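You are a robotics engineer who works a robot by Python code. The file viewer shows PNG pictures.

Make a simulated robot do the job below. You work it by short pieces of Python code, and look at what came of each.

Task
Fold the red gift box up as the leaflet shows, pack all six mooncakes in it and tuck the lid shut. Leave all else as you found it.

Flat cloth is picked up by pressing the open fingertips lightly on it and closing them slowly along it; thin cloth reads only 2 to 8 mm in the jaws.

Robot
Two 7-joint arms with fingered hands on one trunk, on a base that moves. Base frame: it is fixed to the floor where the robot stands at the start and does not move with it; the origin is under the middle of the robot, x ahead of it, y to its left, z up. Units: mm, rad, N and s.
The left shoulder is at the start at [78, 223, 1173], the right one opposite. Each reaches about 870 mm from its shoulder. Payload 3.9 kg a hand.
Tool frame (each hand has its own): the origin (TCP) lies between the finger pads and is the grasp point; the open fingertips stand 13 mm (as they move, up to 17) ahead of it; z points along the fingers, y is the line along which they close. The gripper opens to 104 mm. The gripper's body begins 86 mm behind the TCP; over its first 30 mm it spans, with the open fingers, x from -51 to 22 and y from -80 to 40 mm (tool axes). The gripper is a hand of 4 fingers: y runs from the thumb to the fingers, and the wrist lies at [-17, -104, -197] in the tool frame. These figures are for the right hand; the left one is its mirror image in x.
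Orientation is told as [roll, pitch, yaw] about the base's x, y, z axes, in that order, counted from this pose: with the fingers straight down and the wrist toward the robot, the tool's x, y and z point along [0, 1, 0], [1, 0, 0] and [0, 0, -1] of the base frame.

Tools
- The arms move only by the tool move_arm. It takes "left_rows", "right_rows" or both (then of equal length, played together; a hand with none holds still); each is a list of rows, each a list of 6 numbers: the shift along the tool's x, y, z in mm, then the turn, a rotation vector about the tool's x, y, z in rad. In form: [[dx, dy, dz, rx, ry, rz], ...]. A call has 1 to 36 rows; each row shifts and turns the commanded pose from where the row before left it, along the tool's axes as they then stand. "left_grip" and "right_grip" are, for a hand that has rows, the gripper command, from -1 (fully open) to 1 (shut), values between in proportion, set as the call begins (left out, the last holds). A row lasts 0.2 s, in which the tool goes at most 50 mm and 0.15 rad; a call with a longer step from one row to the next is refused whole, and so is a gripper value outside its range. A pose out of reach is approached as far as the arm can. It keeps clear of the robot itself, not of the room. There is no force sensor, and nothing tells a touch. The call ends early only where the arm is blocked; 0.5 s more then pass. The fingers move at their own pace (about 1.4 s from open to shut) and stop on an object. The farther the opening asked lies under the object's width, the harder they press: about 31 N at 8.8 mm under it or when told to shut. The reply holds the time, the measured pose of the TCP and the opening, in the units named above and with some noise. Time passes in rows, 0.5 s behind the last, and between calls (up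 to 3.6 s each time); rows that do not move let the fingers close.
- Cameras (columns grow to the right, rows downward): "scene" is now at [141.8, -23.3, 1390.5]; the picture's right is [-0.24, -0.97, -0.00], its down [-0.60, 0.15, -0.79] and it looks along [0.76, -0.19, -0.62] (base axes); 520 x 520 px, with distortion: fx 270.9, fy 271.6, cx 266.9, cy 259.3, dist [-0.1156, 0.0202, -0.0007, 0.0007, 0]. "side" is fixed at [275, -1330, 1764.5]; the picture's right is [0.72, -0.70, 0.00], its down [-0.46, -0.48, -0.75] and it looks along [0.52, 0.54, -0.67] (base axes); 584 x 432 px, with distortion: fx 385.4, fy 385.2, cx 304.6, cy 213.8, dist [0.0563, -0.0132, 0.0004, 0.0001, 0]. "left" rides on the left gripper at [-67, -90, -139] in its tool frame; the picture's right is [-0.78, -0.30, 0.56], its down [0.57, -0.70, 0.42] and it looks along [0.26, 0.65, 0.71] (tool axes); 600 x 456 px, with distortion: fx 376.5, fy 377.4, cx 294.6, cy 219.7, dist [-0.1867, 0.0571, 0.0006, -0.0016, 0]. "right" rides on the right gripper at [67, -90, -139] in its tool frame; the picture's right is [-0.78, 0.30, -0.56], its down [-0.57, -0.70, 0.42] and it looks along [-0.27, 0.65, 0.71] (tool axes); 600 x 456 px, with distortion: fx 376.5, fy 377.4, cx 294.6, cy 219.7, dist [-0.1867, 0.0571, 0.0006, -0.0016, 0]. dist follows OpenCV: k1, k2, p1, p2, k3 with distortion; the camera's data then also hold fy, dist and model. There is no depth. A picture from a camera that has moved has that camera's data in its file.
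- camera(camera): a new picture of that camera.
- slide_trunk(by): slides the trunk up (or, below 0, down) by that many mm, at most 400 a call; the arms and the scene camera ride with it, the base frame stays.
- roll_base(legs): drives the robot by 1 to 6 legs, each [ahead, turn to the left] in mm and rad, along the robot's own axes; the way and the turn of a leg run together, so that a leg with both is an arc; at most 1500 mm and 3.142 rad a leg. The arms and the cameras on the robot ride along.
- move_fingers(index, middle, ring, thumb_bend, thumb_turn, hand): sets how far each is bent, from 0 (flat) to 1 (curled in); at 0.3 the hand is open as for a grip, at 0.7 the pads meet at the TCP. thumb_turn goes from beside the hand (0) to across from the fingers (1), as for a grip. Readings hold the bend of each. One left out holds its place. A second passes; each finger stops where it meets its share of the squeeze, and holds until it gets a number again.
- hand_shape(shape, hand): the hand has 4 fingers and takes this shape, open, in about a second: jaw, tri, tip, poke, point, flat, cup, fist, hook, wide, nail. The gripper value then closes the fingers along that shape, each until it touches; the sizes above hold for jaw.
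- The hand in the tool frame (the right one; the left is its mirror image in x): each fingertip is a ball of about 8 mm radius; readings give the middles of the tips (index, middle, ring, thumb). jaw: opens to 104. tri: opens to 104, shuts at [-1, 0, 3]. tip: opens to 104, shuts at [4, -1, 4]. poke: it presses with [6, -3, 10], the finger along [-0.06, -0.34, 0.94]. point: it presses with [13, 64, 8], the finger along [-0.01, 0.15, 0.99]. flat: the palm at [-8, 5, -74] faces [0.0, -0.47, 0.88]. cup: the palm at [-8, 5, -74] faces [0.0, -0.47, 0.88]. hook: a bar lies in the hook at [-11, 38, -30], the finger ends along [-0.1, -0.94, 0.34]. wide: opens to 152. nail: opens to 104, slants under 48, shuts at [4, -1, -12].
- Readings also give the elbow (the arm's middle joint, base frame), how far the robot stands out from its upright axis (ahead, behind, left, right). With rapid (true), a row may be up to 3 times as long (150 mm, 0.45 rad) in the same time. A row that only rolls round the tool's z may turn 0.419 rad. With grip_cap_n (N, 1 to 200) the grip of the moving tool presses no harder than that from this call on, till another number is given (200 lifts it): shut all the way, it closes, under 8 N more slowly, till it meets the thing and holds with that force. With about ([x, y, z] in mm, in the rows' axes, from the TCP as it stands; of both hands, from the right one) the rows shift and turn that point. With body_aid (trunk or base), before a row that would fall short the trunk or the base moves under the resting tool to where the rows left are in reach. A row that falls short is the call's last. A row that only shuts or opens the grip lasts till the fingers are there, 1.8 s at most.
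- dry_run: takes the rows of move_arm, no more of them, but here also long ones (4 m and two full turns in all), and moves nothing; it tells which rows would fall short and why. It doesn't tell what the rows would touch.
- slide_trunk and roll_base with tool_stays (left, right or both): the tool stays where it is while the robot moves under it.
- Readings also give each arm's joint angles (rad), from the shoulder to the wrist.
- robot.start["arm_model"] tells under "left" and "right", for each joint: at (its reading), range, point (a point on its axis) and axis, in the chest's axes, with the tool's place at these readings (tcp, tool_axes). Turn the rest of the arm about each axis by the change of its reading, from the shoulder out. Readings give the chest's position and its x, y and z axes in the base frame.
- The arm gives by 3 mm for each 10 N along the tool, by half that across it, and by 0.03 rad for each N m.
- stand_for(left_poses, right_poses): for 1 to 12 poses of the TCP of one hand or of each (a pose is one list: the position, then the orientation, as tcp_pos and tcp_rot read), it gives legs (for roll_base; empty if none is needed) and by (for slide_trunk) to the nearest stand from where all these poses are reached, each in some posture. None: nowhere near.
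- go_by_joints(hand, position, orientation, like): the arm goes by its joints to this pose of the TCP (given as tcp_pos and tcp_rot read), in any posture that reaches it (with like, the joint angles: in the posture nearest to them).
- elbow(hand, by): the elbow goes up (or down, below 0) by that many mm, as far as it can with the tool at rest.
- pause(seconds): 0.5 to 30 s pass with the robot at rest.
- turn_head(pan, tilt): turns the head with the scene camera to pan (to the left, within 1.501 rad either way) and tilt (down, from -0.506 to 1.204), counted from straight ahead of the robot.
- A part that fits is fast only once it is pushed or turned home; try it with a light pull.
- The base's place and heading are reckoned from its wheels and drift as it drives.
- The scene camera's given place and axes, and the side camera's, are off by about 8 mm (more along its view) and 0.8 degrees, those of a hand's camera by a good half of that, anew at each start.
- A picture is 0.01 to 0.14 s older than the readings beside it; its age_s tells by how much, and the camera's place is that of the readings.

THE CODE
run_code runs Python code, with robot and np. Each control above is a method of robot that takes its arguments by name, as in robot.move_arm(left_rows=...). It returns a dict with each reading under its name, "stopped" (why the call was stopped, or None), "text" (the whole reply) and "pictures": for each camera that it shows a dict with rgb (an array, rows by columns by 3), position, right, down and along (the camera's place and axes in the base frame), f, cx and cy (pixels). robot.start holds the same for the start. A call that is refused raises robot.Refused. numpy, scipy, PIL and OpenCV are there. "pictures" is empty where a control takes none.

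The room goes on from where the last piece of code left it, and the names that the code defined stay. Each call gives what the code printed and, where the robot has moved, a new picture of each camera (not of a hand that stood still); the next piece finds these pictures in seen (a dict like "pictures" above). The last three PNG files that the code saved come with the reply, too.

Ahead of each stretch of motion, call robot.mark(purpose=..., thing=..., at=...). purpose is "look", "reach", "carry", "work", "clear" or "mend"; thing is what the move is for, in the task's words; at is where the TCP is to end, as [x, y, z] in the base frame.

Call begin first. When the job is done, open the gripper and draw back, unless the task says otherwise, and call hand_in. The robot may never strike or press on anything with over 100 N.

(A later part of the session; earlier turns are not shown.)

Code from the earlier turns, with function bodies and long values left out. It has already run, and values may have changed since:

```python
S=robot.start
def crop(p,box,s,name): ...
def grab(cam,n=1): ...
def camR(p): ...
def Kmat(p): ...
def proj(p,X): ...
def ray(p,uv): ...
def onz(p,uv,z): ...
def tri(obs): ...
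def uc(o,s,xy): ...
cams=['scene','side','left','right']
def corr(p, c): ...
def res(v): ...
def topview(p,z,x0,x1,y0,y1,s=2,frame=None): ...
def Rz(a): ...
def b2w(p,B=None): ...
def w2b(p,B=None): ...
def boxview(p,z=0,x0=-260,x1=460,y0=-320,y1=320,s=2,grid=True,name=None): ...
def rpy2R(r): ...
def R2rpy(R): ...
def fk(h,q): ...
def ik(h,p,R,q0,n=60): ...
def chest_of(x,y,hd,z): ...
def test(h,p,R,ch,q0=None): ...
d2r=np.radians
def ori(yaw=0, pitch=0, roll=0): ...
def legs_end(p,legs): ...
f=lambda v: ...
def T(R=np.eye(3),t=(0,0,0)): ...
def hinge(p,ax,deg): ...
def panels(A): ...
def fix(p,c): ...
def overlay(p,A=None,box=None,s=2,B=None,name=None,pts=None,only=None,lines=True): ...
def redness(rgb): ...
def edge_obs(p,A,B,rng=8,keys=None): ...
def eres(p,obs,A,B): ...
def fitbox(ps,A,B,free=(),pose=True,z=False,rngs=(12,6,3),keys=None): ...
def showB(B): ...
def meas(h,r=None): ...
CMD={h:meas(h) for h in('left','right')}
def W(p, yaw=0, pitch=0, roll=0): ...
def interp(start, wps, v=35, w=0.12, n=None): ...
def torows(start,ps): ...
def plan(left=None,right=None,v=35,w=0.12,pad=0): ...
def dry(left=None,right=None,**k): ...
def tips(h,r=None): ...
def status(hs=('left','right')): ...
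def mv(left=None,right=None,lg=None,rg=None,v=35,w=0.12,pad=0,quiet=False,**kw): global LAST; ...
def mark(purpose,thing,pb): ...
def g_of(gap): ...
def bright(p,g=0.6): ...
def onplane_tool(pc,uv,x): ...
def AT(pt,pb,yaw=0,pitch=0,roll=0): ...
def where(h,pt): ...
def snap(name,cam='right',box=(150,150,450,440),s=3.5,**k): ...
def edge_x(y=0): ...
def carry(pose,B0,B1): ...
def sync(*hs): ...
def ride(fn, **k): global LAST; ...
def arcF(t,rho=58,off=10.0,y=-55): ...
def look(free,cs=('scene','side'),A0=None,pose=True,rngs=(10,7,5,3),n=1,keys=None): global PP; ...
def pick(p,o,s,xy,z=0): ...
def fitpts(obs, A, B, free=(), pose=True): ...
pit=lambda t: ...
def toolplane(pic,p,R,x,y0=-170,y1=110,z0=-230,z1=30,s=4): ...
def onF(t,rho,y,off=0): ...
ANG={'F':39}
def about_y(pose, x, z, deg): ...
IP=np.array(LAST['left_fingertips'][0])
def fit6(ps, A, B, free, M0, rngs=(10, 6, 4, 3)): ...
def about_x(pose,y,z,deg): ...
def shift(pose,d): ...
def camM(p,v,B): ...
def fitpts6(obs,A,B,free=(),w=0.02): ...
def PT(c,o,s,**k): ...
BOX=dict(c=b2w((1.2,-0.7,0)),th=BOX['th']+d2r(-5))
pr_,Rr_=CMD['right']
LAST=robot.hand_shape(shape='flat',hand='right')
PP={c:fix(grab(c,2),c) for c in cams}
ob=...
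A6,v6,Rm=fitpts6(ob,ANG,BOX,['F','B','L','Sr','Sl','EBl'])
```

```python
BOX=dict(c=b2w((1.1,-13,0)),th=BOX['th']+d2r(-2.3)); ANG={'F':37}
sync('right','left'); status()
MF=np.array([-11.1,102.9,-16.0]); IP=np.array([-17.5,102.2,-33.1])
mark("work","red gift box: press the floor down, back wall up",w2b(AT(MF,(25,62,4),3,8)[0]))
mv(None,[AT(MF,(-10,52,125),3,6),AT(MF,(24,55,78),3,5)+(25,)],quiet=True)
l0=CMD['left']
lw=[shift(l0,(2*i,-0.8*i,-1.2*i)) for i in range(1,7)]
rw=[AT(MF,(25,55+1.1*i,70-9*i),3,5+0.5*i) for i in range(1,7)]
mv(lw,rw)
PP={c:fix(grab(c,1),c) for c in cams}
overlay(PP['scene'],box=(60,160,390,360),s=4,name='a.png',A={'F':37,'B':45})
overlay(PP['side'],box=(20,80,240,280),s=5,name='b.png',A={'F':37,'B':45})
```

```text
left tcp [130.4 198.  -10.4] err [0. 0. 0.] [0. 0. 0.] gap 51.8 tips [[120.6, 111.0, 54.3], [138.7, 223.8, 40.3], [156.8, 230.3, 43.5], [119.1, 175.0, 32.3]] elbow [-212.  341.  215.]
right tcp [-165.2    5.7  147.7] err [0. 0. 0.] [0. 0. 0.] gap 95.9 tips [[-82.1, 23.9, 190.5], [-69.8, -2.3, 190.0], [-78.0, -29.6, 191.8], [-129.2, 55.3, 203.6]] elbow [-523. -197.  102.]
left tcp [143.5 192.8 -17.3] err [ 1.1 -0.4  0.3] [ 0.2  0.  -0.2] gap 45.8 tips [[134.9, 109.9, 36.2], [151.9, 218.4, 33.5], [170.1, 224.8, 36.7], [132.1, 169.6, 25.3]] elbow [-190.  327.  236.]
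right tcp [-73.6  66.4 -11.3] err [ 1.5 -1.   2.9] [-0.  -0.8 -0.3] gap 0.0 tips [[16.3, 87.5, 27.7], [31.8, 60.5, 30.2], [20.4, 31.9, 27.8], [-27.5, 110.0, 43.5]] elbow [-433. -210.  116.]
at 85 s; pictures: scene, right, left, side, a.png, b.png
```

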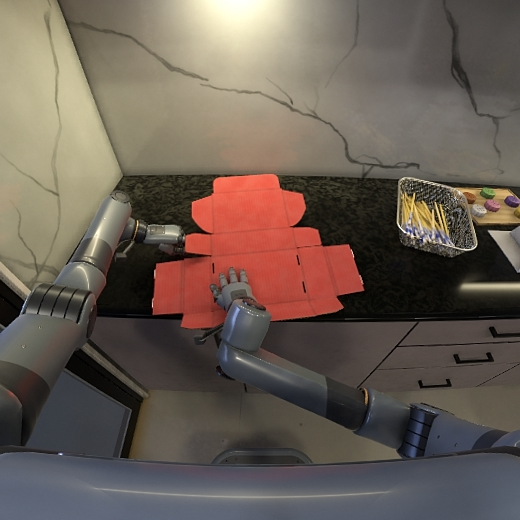

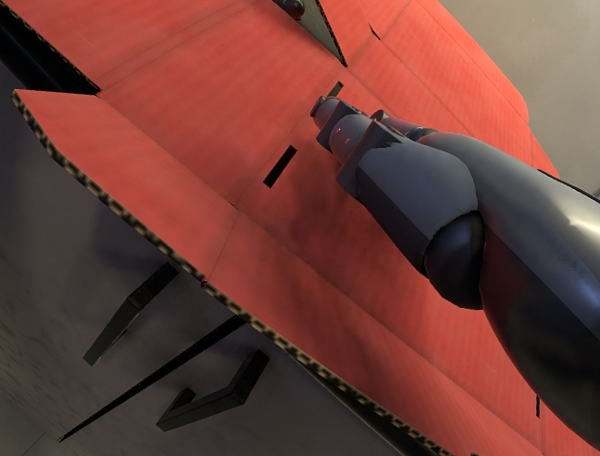

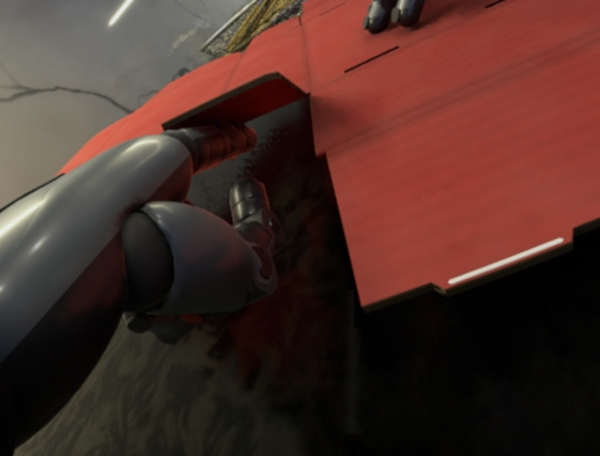

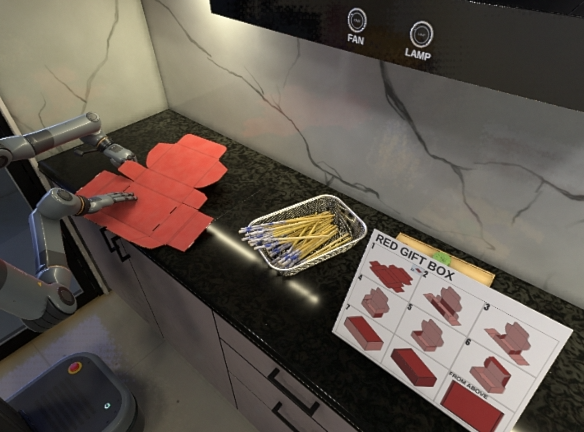

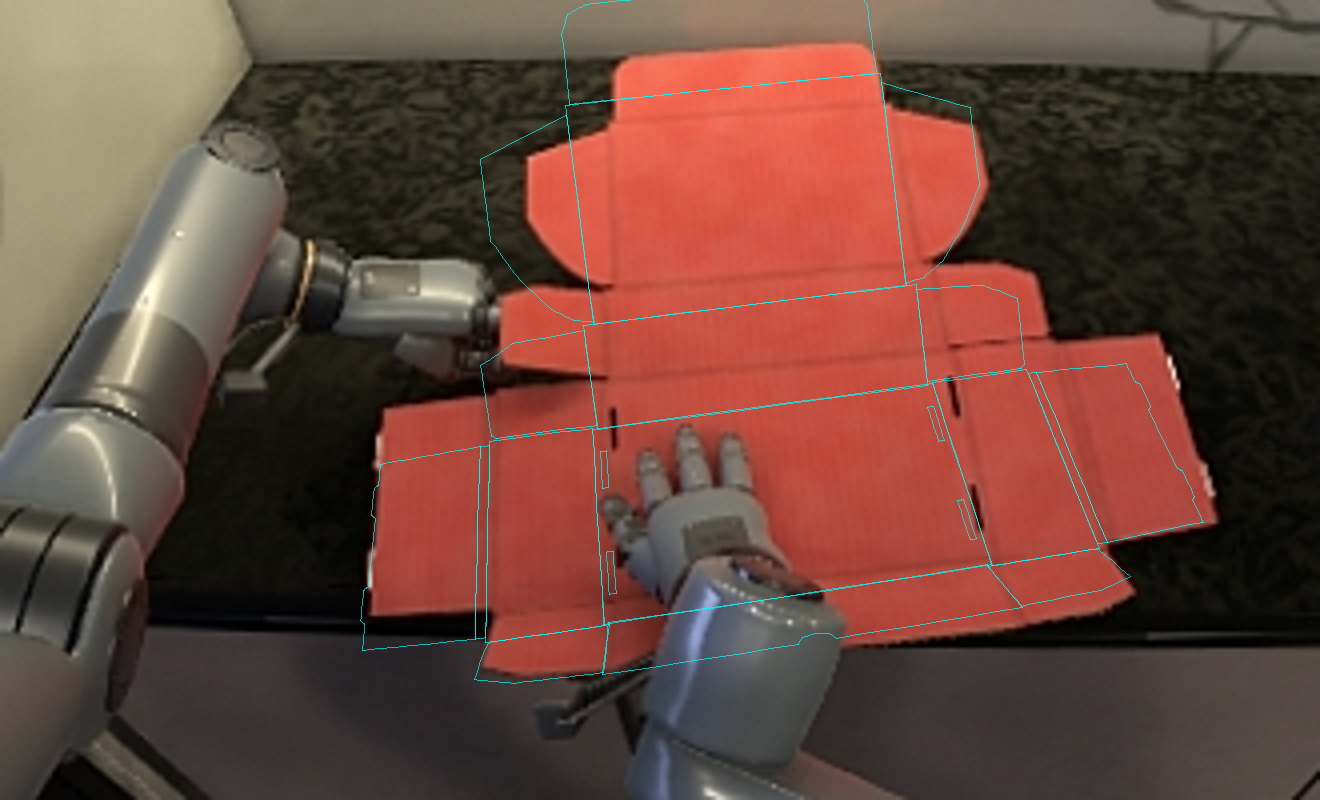

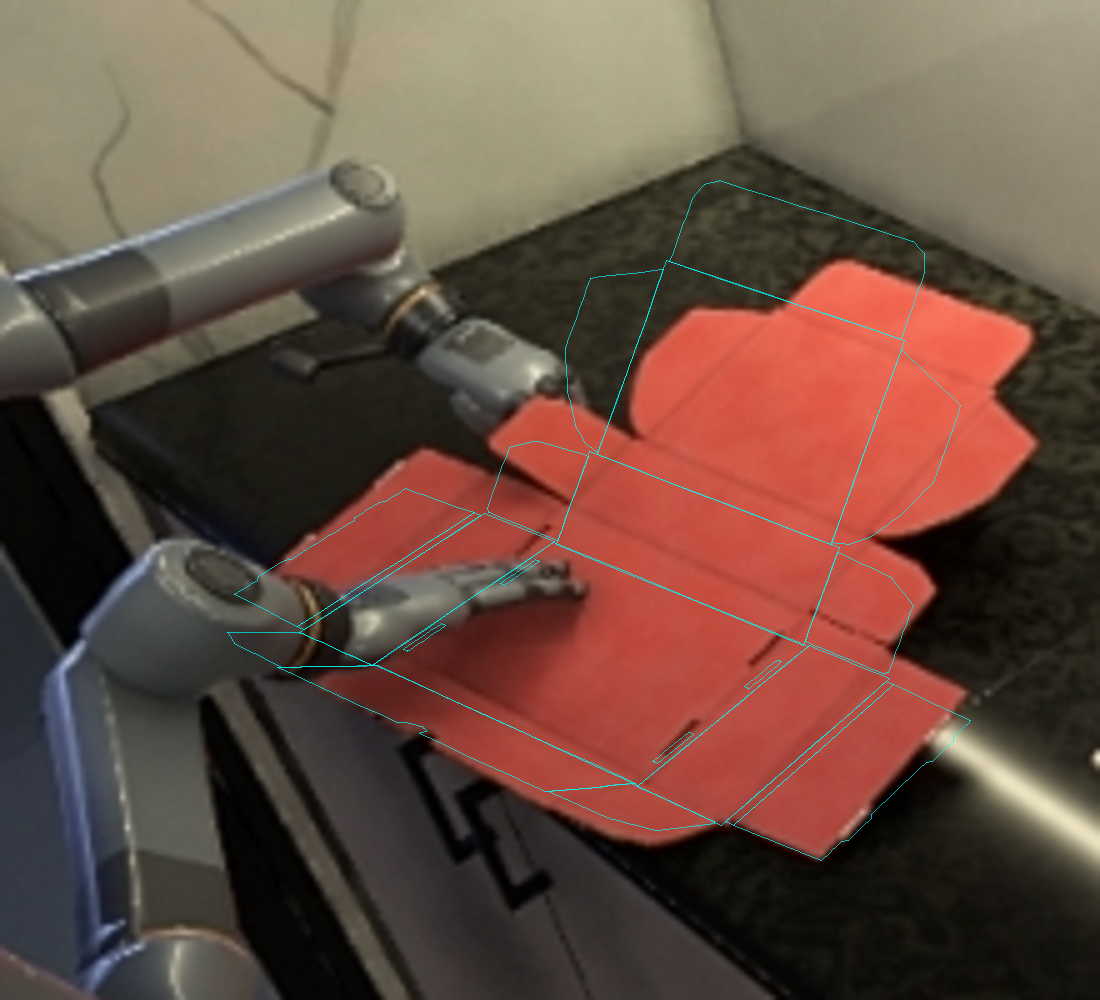

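```python
ob=PT('scene',(60,160),4,Ir_1=(1217,522),Ir_10=(1157,334),Il_1=(370,615),Il_10=(384,408),Dl_5=(527,157),Dr_5=(971,122),EFr_3=(1136,591),EBl_3=(501,297),EBr_3=(1035,274))+PT('side',(20,80),5,Ir_1=(822,858),Ir_10=(968,692),Il_10=(421,448),Dl_5=(692,309),Dr_5=(1040,441),EBl_3=(533,397),EBr_3=(937,591))+PT('left',(0,0),1,Il_10=(364,308))
A6,v6,Rm=fitpts6(ob,ANG,BOX,['F','B','L','Sr','Sl','EBl'])
print('left tips in the blank frame',(tips('left')-v6[:3])@Rm); print((tips('right')-v6[:3])@Rm)
print(LAST['left_fingertips'],LAST['left_bend'],LAST['right_fingertips'],LAST['right_bend'])
overlay(camM(PP['side'],v6,BOX),A6,box=(20,80,240,280),s=5,name='b.png')
overlay(bright(camM(PP['left'],v6,BOX)),A6,s=2,name='a.png',pts=b2w((tips('left')-v6[:3])@Rm))
overlay(bright(camM(PP['right'],v6,BOX)),A6,s=2,name='c.png')
```

```text
shift [ 3.9 -9.  23.4] rpy [-0.  -9.6 -2.2] {'F': 30.3, 'B': 3.7, 'L': 3.5, 'Sr': -0.3, 'Sl': -2.8, 'EBl': 28.8} res [1.  0.6 1.8 3.1 1.6 1.  1.2 0.4 0.6 0.5 0.6 1.2 1.3 1.2 0.6 0.2 0.7]
left tips in the blank frame [[126.8 123.8  -8.5]
 [139.1 232.9 -13.2]
 [157.2 239.9 -13.1]
 [120.  183.4 -18.3]]
[[  9.4  96.9   2.8]
 [ 26.1  70.6   2.5]
 [ 15.5  41.6   1.8]
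 [-32.  117.8  25.8]]
[[-15.6, 94.8, -24.1], [10.7, -7.0, -56.1], [29.3, -10.5, -60.6], [-13.3, 34.7, -33.2]] [0.0, 1.0, 1.0, 1.0, 0.99] [[16.6, 95.7, -24.8], [-11.1, 110.1, -25.0], [-39.1, 97.1, -24.4], [41.1, 55.9, -47.0]] [0.0, 0.0, 0.0, 0.7, 0.0]
at 85 s; pictures: b.png, a.png, c.png
```

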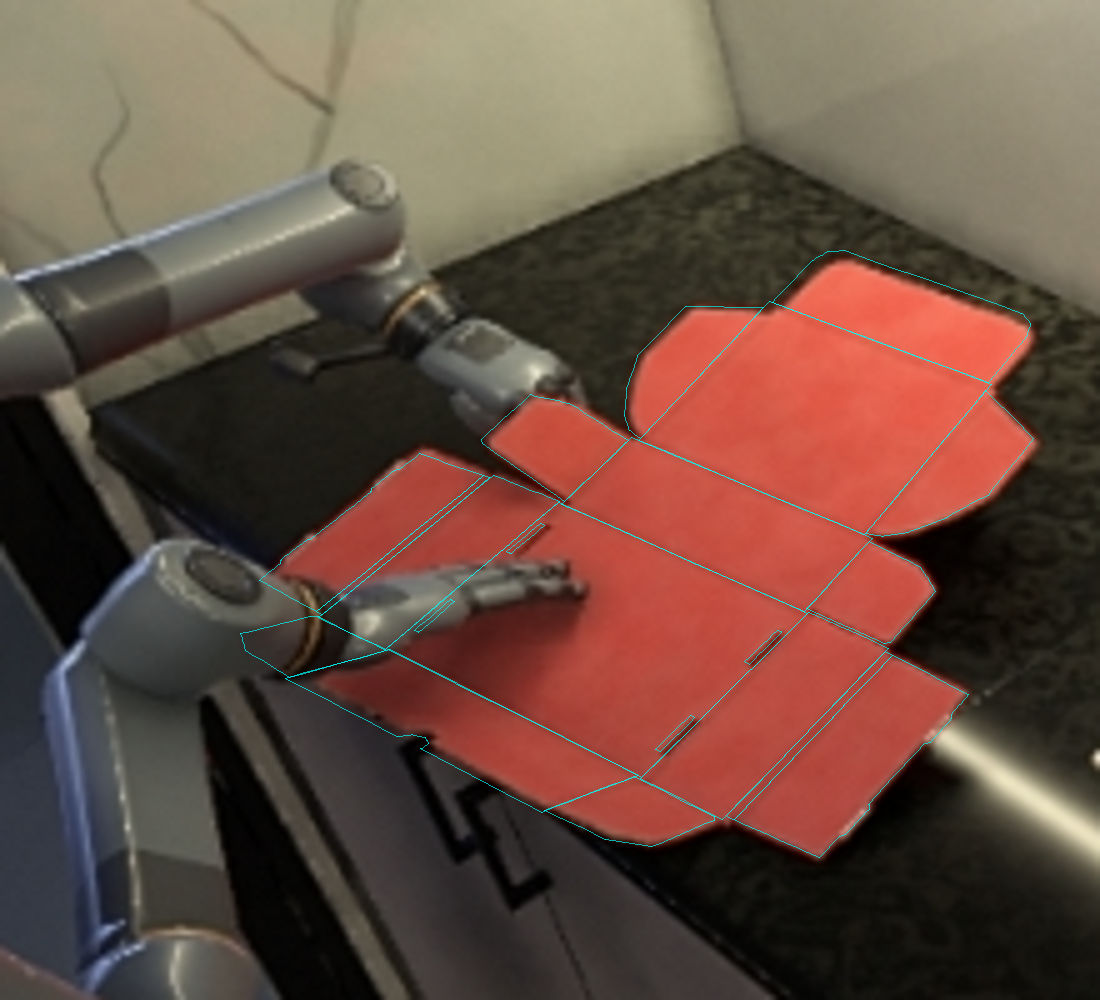

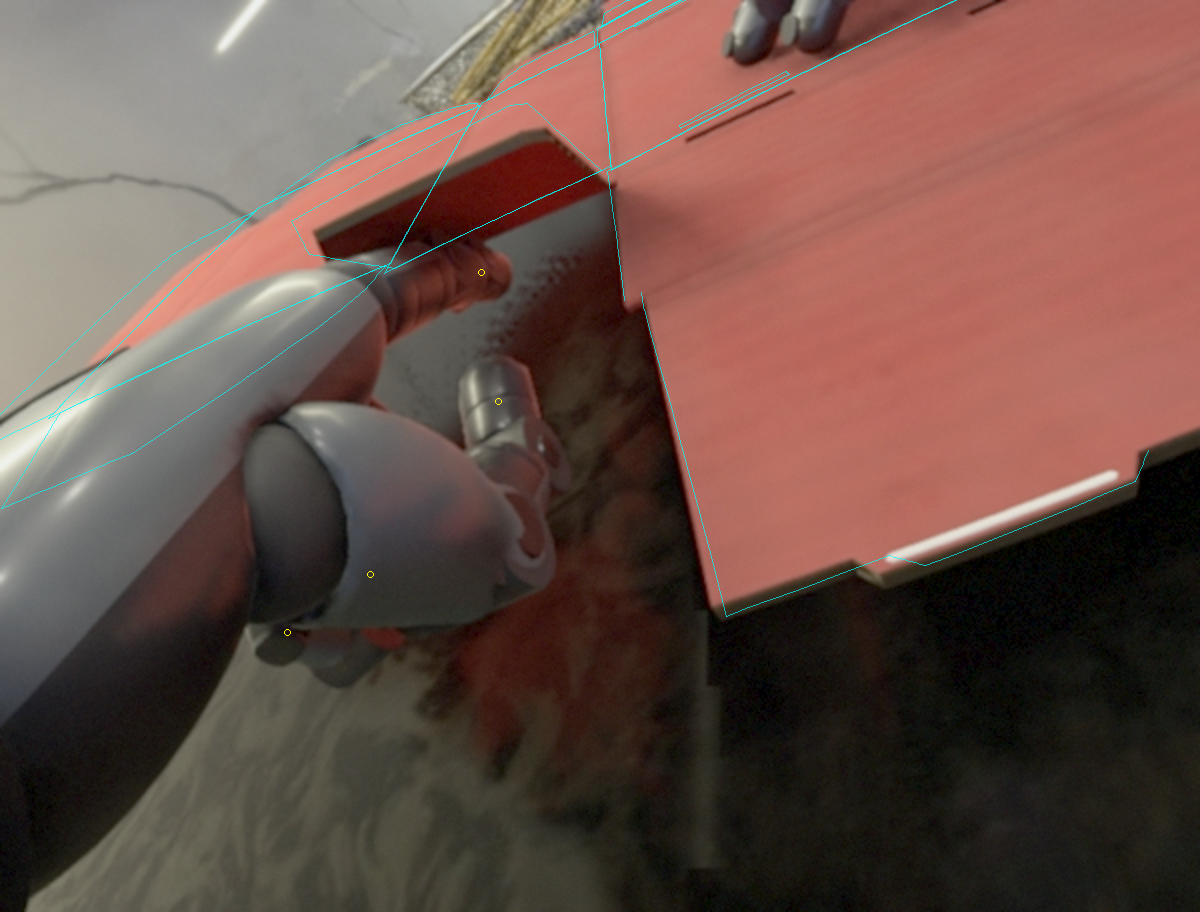

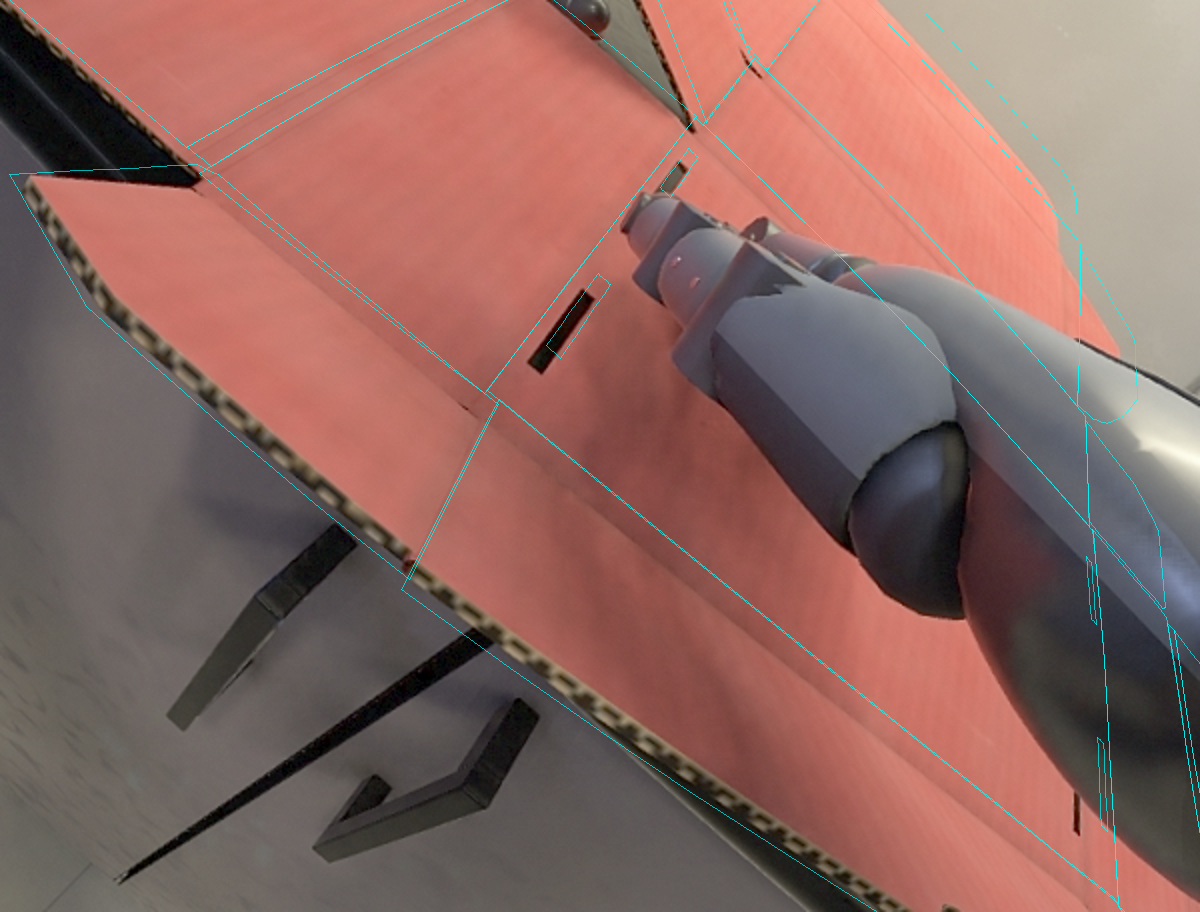

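```python
l0=CMD['left']; r0=CMD['right']
mv([shift(l0,(0,-1,0)),shift(l0,(0,-3,0)),shift(l0,(-1,-6,0)),shift(l0,(-2,-10,0))],[shift(r0,(0,0,-5)),shift(r0,(0,0.5,-10)),shift(r0,(0,1,-15)),shift(r0,(0,1,-19))])
print(LAST['left_fingertips'],LAST['right_fingertips'])
PP={c:fix(grab(c,1),c) for c in cams}
overlay(PP['scene'],box=(60,140,390,360),s=4,name='a.png',A={'F':37,'B':30})
overlay(PP['side'],box=(20,80,240,280),s=5,name='b.png',A={'F':37,'B':30})
```

```text
left tcp [140.6 185.3 -18.6] err [ 0.2  2.1 -1. ] [0.4 0.4 0.4] gap 41.1 tips [[133.0, 104.7, 26.1], [149.0, 210.7, 32.3], [167.1, 217.2, 35.4], [129.7, 161.8, 23.9]] elbow [-198.  331.  230.]
right tcp [-72.9  64.8 -25.3] err [ 2.2 -3.7  7.9] [ 0.5 -2.6 -1.2] gap 0.0 tips [[16.5, 84.8, 18.3], [29.7, 56.2, 18.2], [19.2, 28.8, 16.8], [-27.9, 107.7, 30.9]] elbow [-445. -213.  116.]
[[-15.6, 89.5, -17.1], [10.7, -7.0, -56.1], [29.3, -10.5, -60.6], [-13.3, 34.7, -33.2]] [[17.0, 96.5, -26.4], [-12.0, 108.6, -23.8], [-39.1, 97.1, -24.4], [41.1, 55.9, -47.0]]
at 87 s; pictures: scene, right, left, side, a.png, b.png
```

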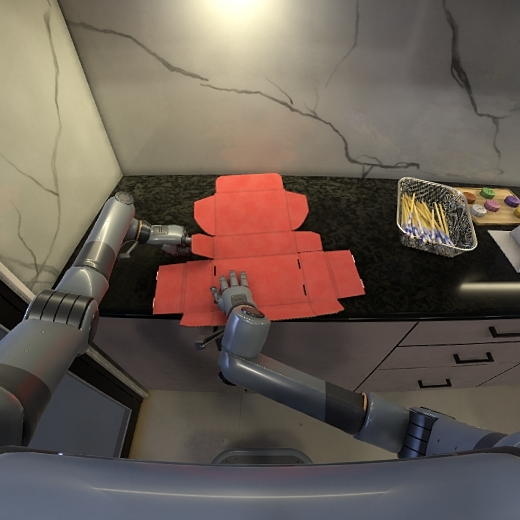

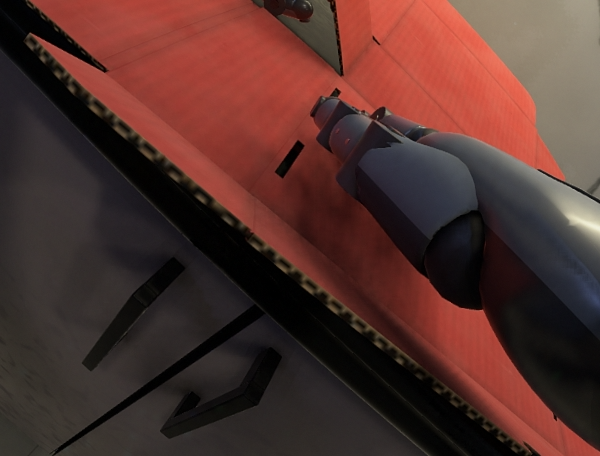

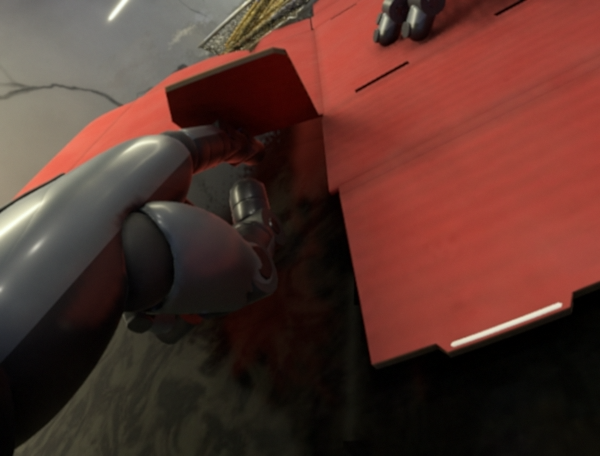

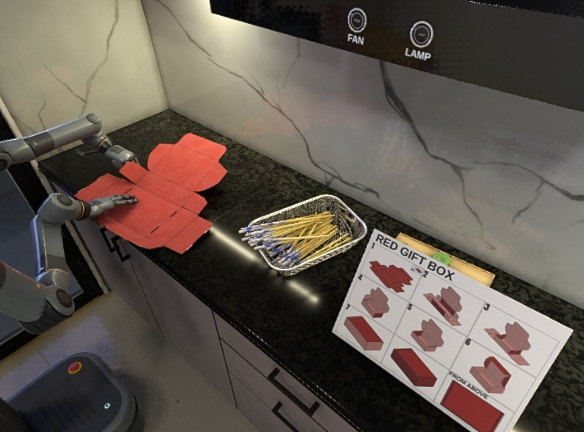

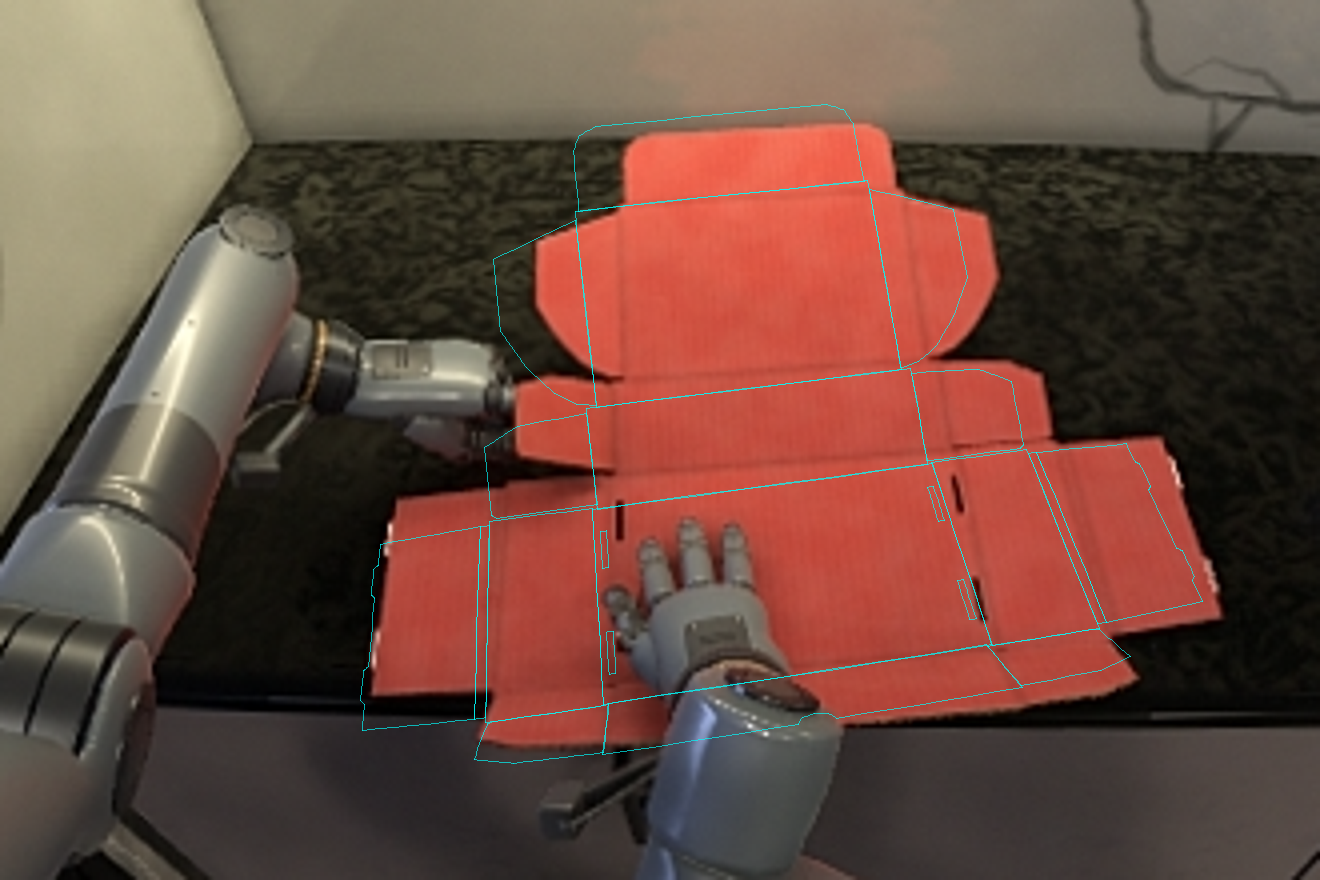

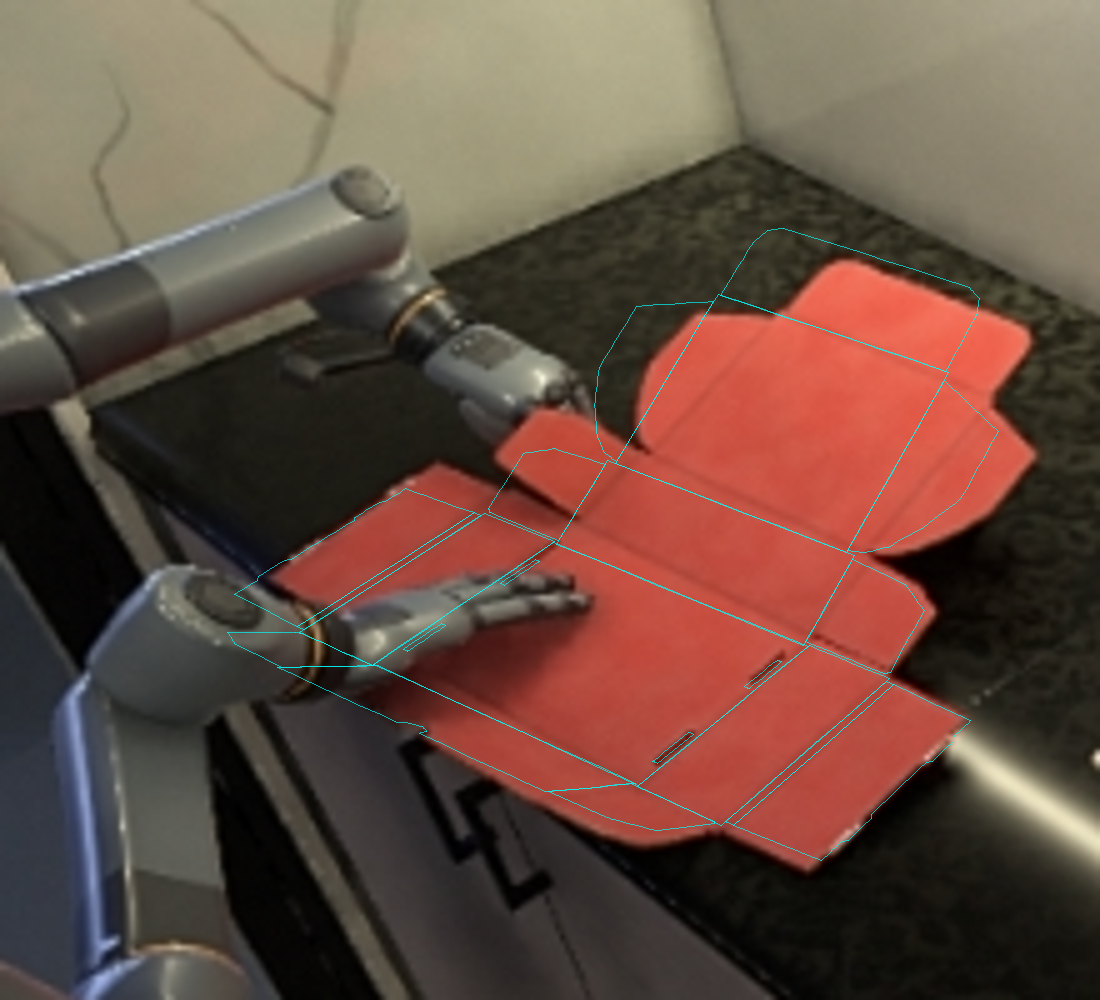

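```python
ob=PT('scene',(60,140),4,Ir_1=(1222,619),Ir_10=(1162,437),Il_1=(371,696),Il_10=(397,498),Dl_5=(536,241),Dr_5=(988,215),EFr_3=(1139,679),EBl_3=(516,384),EBr_3=(1042,372),floor_2=(612,470))+PT('side',(20,80),5,Ir_1=(810,872),Ir_10=(972,719),Il_10=(436,463),Dl_5=(696,314),Dr_5=(1037,455),EBl_3=(531,409),EBr_3=(938,612))+PT('left',(0,0),1,Il_10=(372,365),EBl_3=(167,88))+PT('right',(0,0),1,EFl_3=(27,34))
A6,v6,Rm=fitpts6(ob,ANG,BOX,['F','B','L','Sr','Sl','EBl'],w=0.05)
print('left tips in the blank frame',(tips('left')-v6[:3])@Rm); print((tips('right')-v6[:3])@Rm)
overlay(bright(camM(PP['left'],v6,BOX)),A6,box=(120,0,420,240),s=4,name='a.png',pts=b2w((tips('left')-v6[:3])@Rm))
overlay(bright(camM(PP['right'],v6,BOX)),A6,s=2,name='c.png',pts=b2w((tips('left')-v6[:3])@Rm))
```

```text
shift [  1.6 -12.2   9.4] rpy [ 0.6 -5.4 -3.5] {'F': 36.4, 'B': 21.5, 'L': -8.9, 'Sr': 2.5, 'Sl': -1.5, 'EBl': 36.2} res [1.3 0.5 1.4 2.3 0.9 0.5 0.9 2.  0.7 2.5 0.4 0.5 0.8 1.1 0.5 0.9 0.6 0.6 0.7 0.1]
left tips in the blank frame [[125.  124.8   3.5]
 [135.  231.6   7.7]
 [152.8 239.3   9. ]
 [118.  181.5   1.4]]
[[  9.7  97.8   6.9]
 [ 24.6  70.1   5.7]
 [ 15.7  42.    5.5]
 [-34.6 118.1  23.6]]
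at 87 s; pictures: a.png, c.png
```

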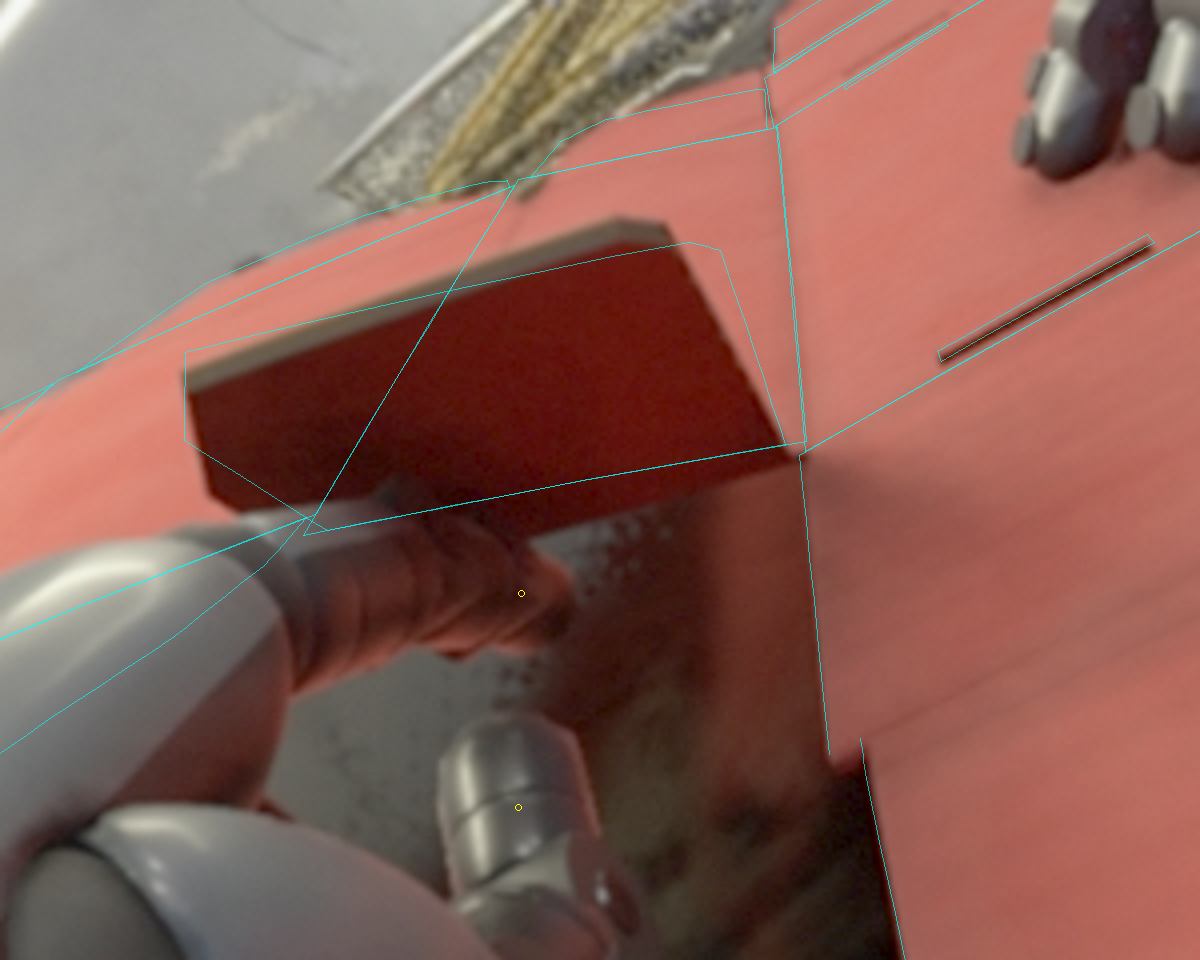

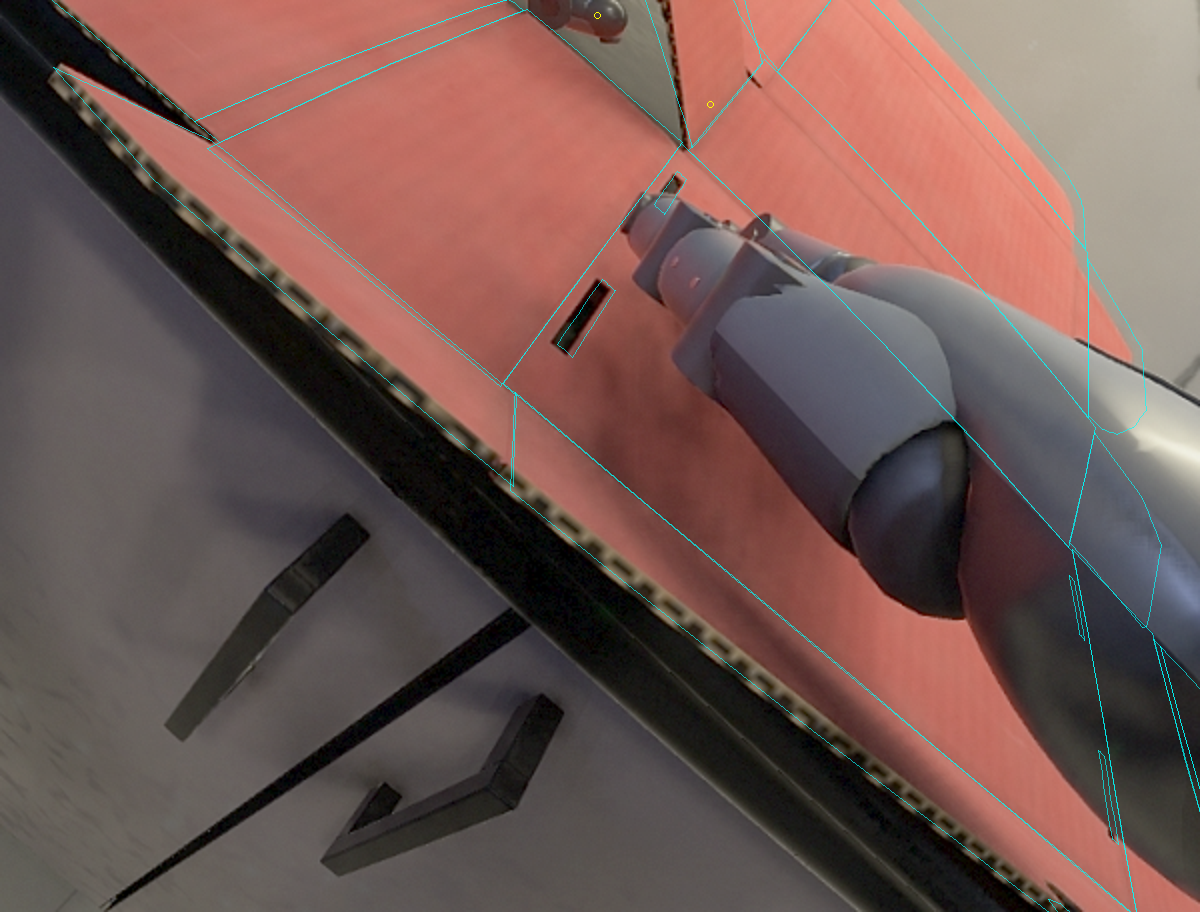

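```python
BOX=dict(c=b2w((2.5,-12.5,0)),th=BOX['th']+d2r(-3.5)); status()
IL_=np.array([-15.6,89.5,-17.1])   # index tip as loaded
mark("work","red gift box: fold up the back wall",(120,190,20))
r0=CMD['right']; 
pl=w2b(CMD['left'][0]+CMD['left'][1]@IL_); print(pl)
Rl=Rz(BOX['th']).T@CMD['left'][1]; print(np.degrees(R2rpy(Rl)))
lw=[AT(IL_,pl+np.array([-1.2*i,-2.0*i,3.0*i]),-83.5-0.7*i,19+2.0*i) for i in range(1,7)]
rw=[shift(r0,(0,0.7*i,-2.2*i)) for i in range(1,7)]
mv(lw,rw)
print(LAST['left_fingertips'],LAST['right_fingertips'])
PP={c:fix(grab(c,1),c) for c in cams}
overlay(PP['scene'],box=(60,120,390,360),s=4,name='a.png',A={'F':37,'B':40,'EBl':30})
overlay(PP['side'],box=(20,80,240,280),s=5,name='b.png',A={'F':37,'B':40,'EBl':30})
```

```text
left tcp [125.8 205.9 -18.6] err [ 0.1  2.1 -1. ] [0.4 0.4 0.4] gap 41.1 tips [[123.1, 125.0, 26.1], [132.6, 231.7, 32.3], [150.3, 239.4, 35.4], [116.3, 181.7, 23.9]] elbow [-221.  330.  230.]
right tcp [-80.   72.5 -25.3] err [ 2.4 -3.5  7.9] [ 0.5 -2.6 -1.2] gap 0.0 tips [[8.0, 98.0, 18.3], [23.0, 70.3, 18.2], [14.1, 42.2, 16.8], [-37.7, 118.1, 30.9]] elbow [-434. -227.  116.]
[122.1 123.3  27.8]
[  0.1 -19.1 -81.4]
left tcp [127.  201.1 -19. ] err [-0.8 21.2 -4. ] [10.3  3.2  3.7] gap 40.9 tips [[119.4, 123.0, 28.3], [134.9, 227.9, 31.3], [152.9, 234.7, 34.3], [116.0, 178.6, 24.1]] elbow [-192.  314.  272.]
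right tcp [-80.5  75.  -27.6] err [ 2.  -5.3 18.8] [ 1.  -3.4 -1.8] gap 0.0 tips [[7.7, 99.3, 14.9], [21.0, 72.5, 14.2], [12.3, 43.5, 16.6], [-38.7, 119.9, 29.5]] elbow [-433. -223.  112.]
[[-15.7, 88.4, -17.9], [10.7, -7.0, -56.1], [29.3, -10.5, -60.6], [-13.3, 34.7, -33.2]] [[16.8, 96.6, -23.7], [-11.0, 107.2, -20.7], [-39.2, 96.9, -25.2], [41.1, 55.9, -47.0]]
at 88 s; pictures: scene, right, left, side, a.png, b.png
```

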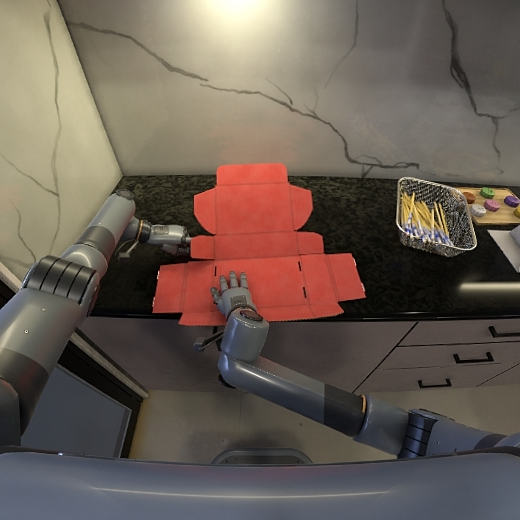

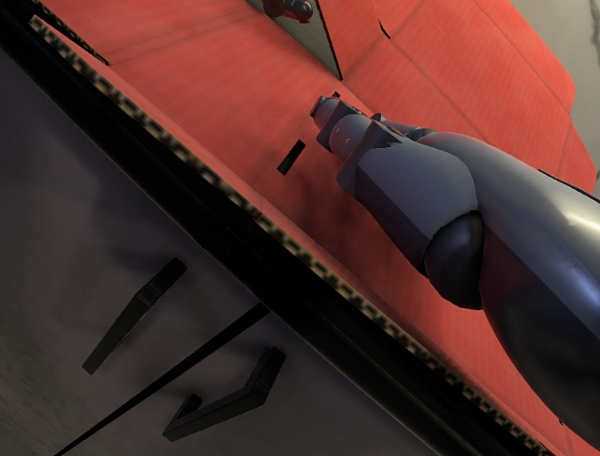

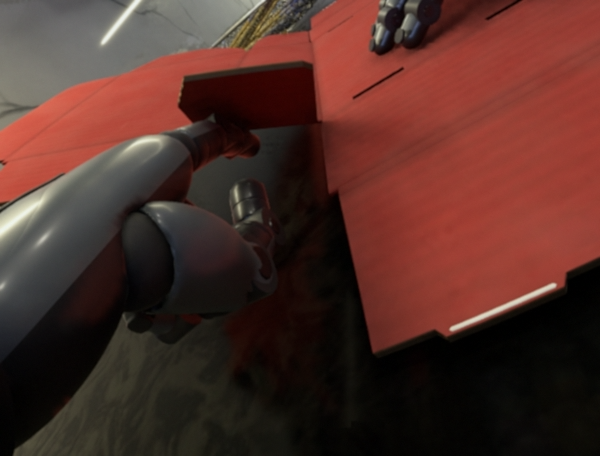

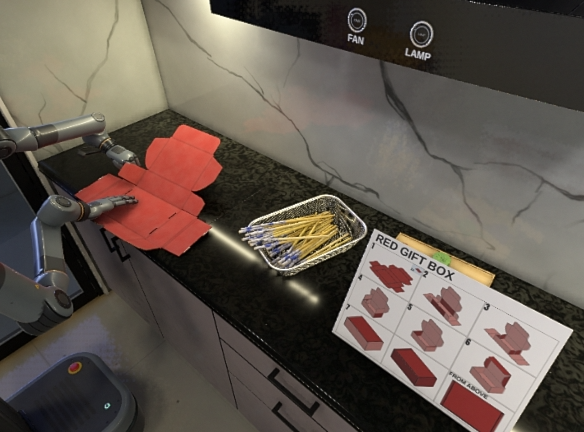

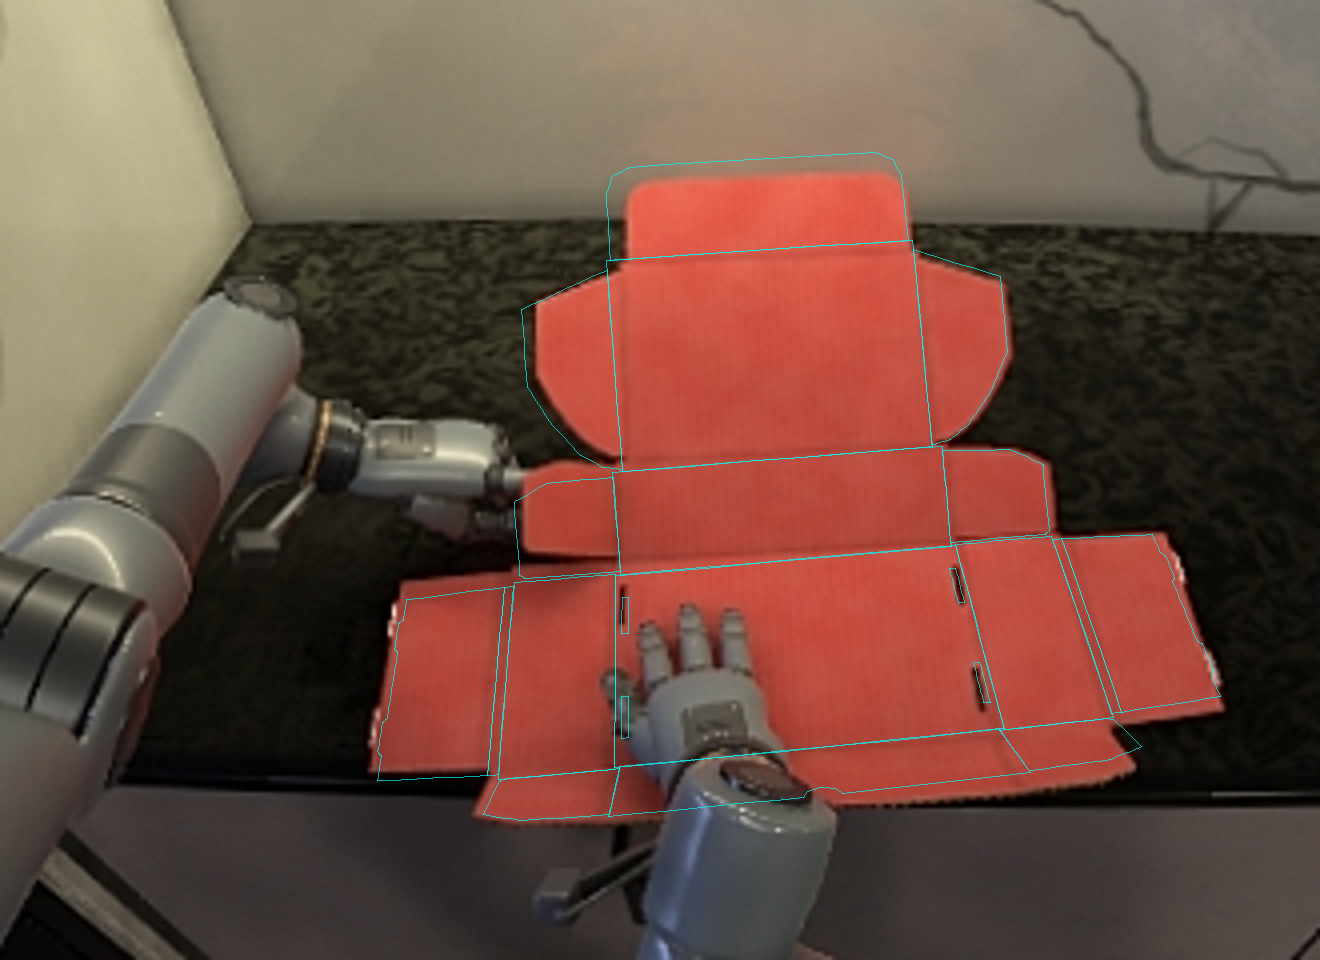

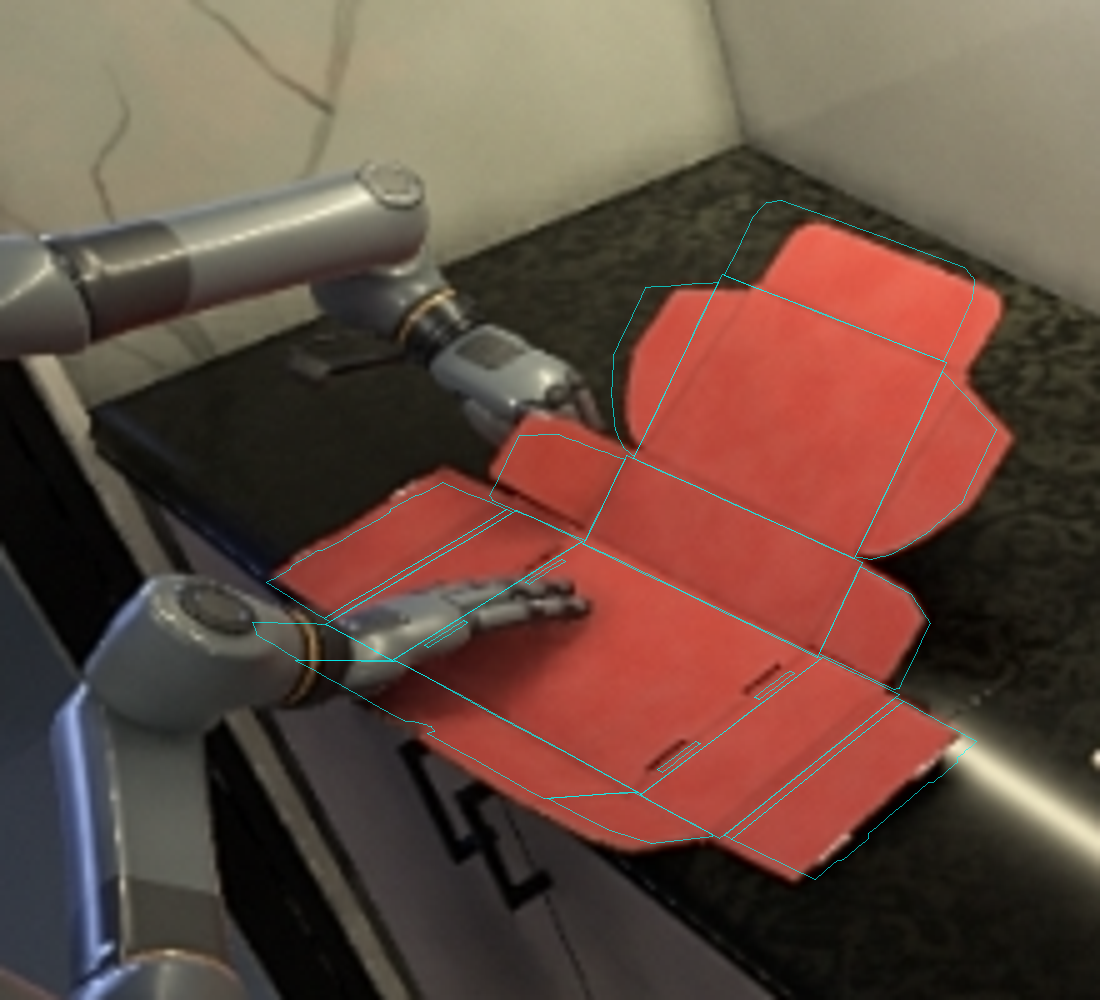

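```python
print(LAST['text']); print([k for k in LAST if k not in S])
```

```text
clock: 87.5
left_tcp_pos: [666.8, 29.0, 843.0]
left_tcp_rot: [0.001, -0.352, -1.232]
left_finger_gap: 40.9
left_shape: fingers
left_bend: [0.07, 1.0, 1.0, 1.0, 0.99]
left_fingertips: [[-15.7, 88.4, -17.9], [10.7, -7.0, -56.1], [29.3, -10.5, -60.6], [-13.3, 34.7, -33.2]]
left_joint angles: [0.949, 0.449, -0.18, 0.403, 1.559, -1.393, -1.688]
left_elbow: [330.3, 64.5, 1133.8]
left hand out of reach, approached as far as the arm can: row 2 (row 2: the arm is stretched; short by 4.0 mm and 0.035 rad)
right_tcp_pos: [494.2, -141.7, 834.4]
right_tcp_rot: [-0.003, -0.202, 0.317]
right_finger_gap: 0.0
right_shape: flat
right_bend: [0.0, 0.0, 0.0, 0.7, 0.0]
right_fingertips: [[16.8, 96.6, -23.7], [-11.0, 107.2, -20.7], [-39.2, 96.9, -25.2], [41.1, 55.9, -47.0]]
right_joint angles: [0.251, 0.246, -1.096, 1.737, -0.41, -1.176, 1.112]
right_elbow: [220.6, -512.9, 973.8]
left joints allow a turn about the tool's z of: [0.0, 0.0]
right joints allow a turn about the tool's z of: [0.698, -4.363]
trunk travel left (down, up): [-704.0, 236.0]
robot x, y, heading: [30.8, -269.4, 0.12]
stands out: [714.0, 243.0, 442.0, 329.0]
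chest position: [29.7, -270.5, 1251.3]
chest axes: [[0.9931, 0.1176, 0.0004], [-0.1176, 0.9931, 0.0002], [-0.0004, -0.0002, 1.0]]
head pan, tilt: [-0.002, 0.852]
['left hand out of reach, approached as far as the arm can', "left joints allow a turn about the tool's z of", "right joints allow a turn about the tool's z of"]
at 88 s; pictures: none, as the robot has not moved
```

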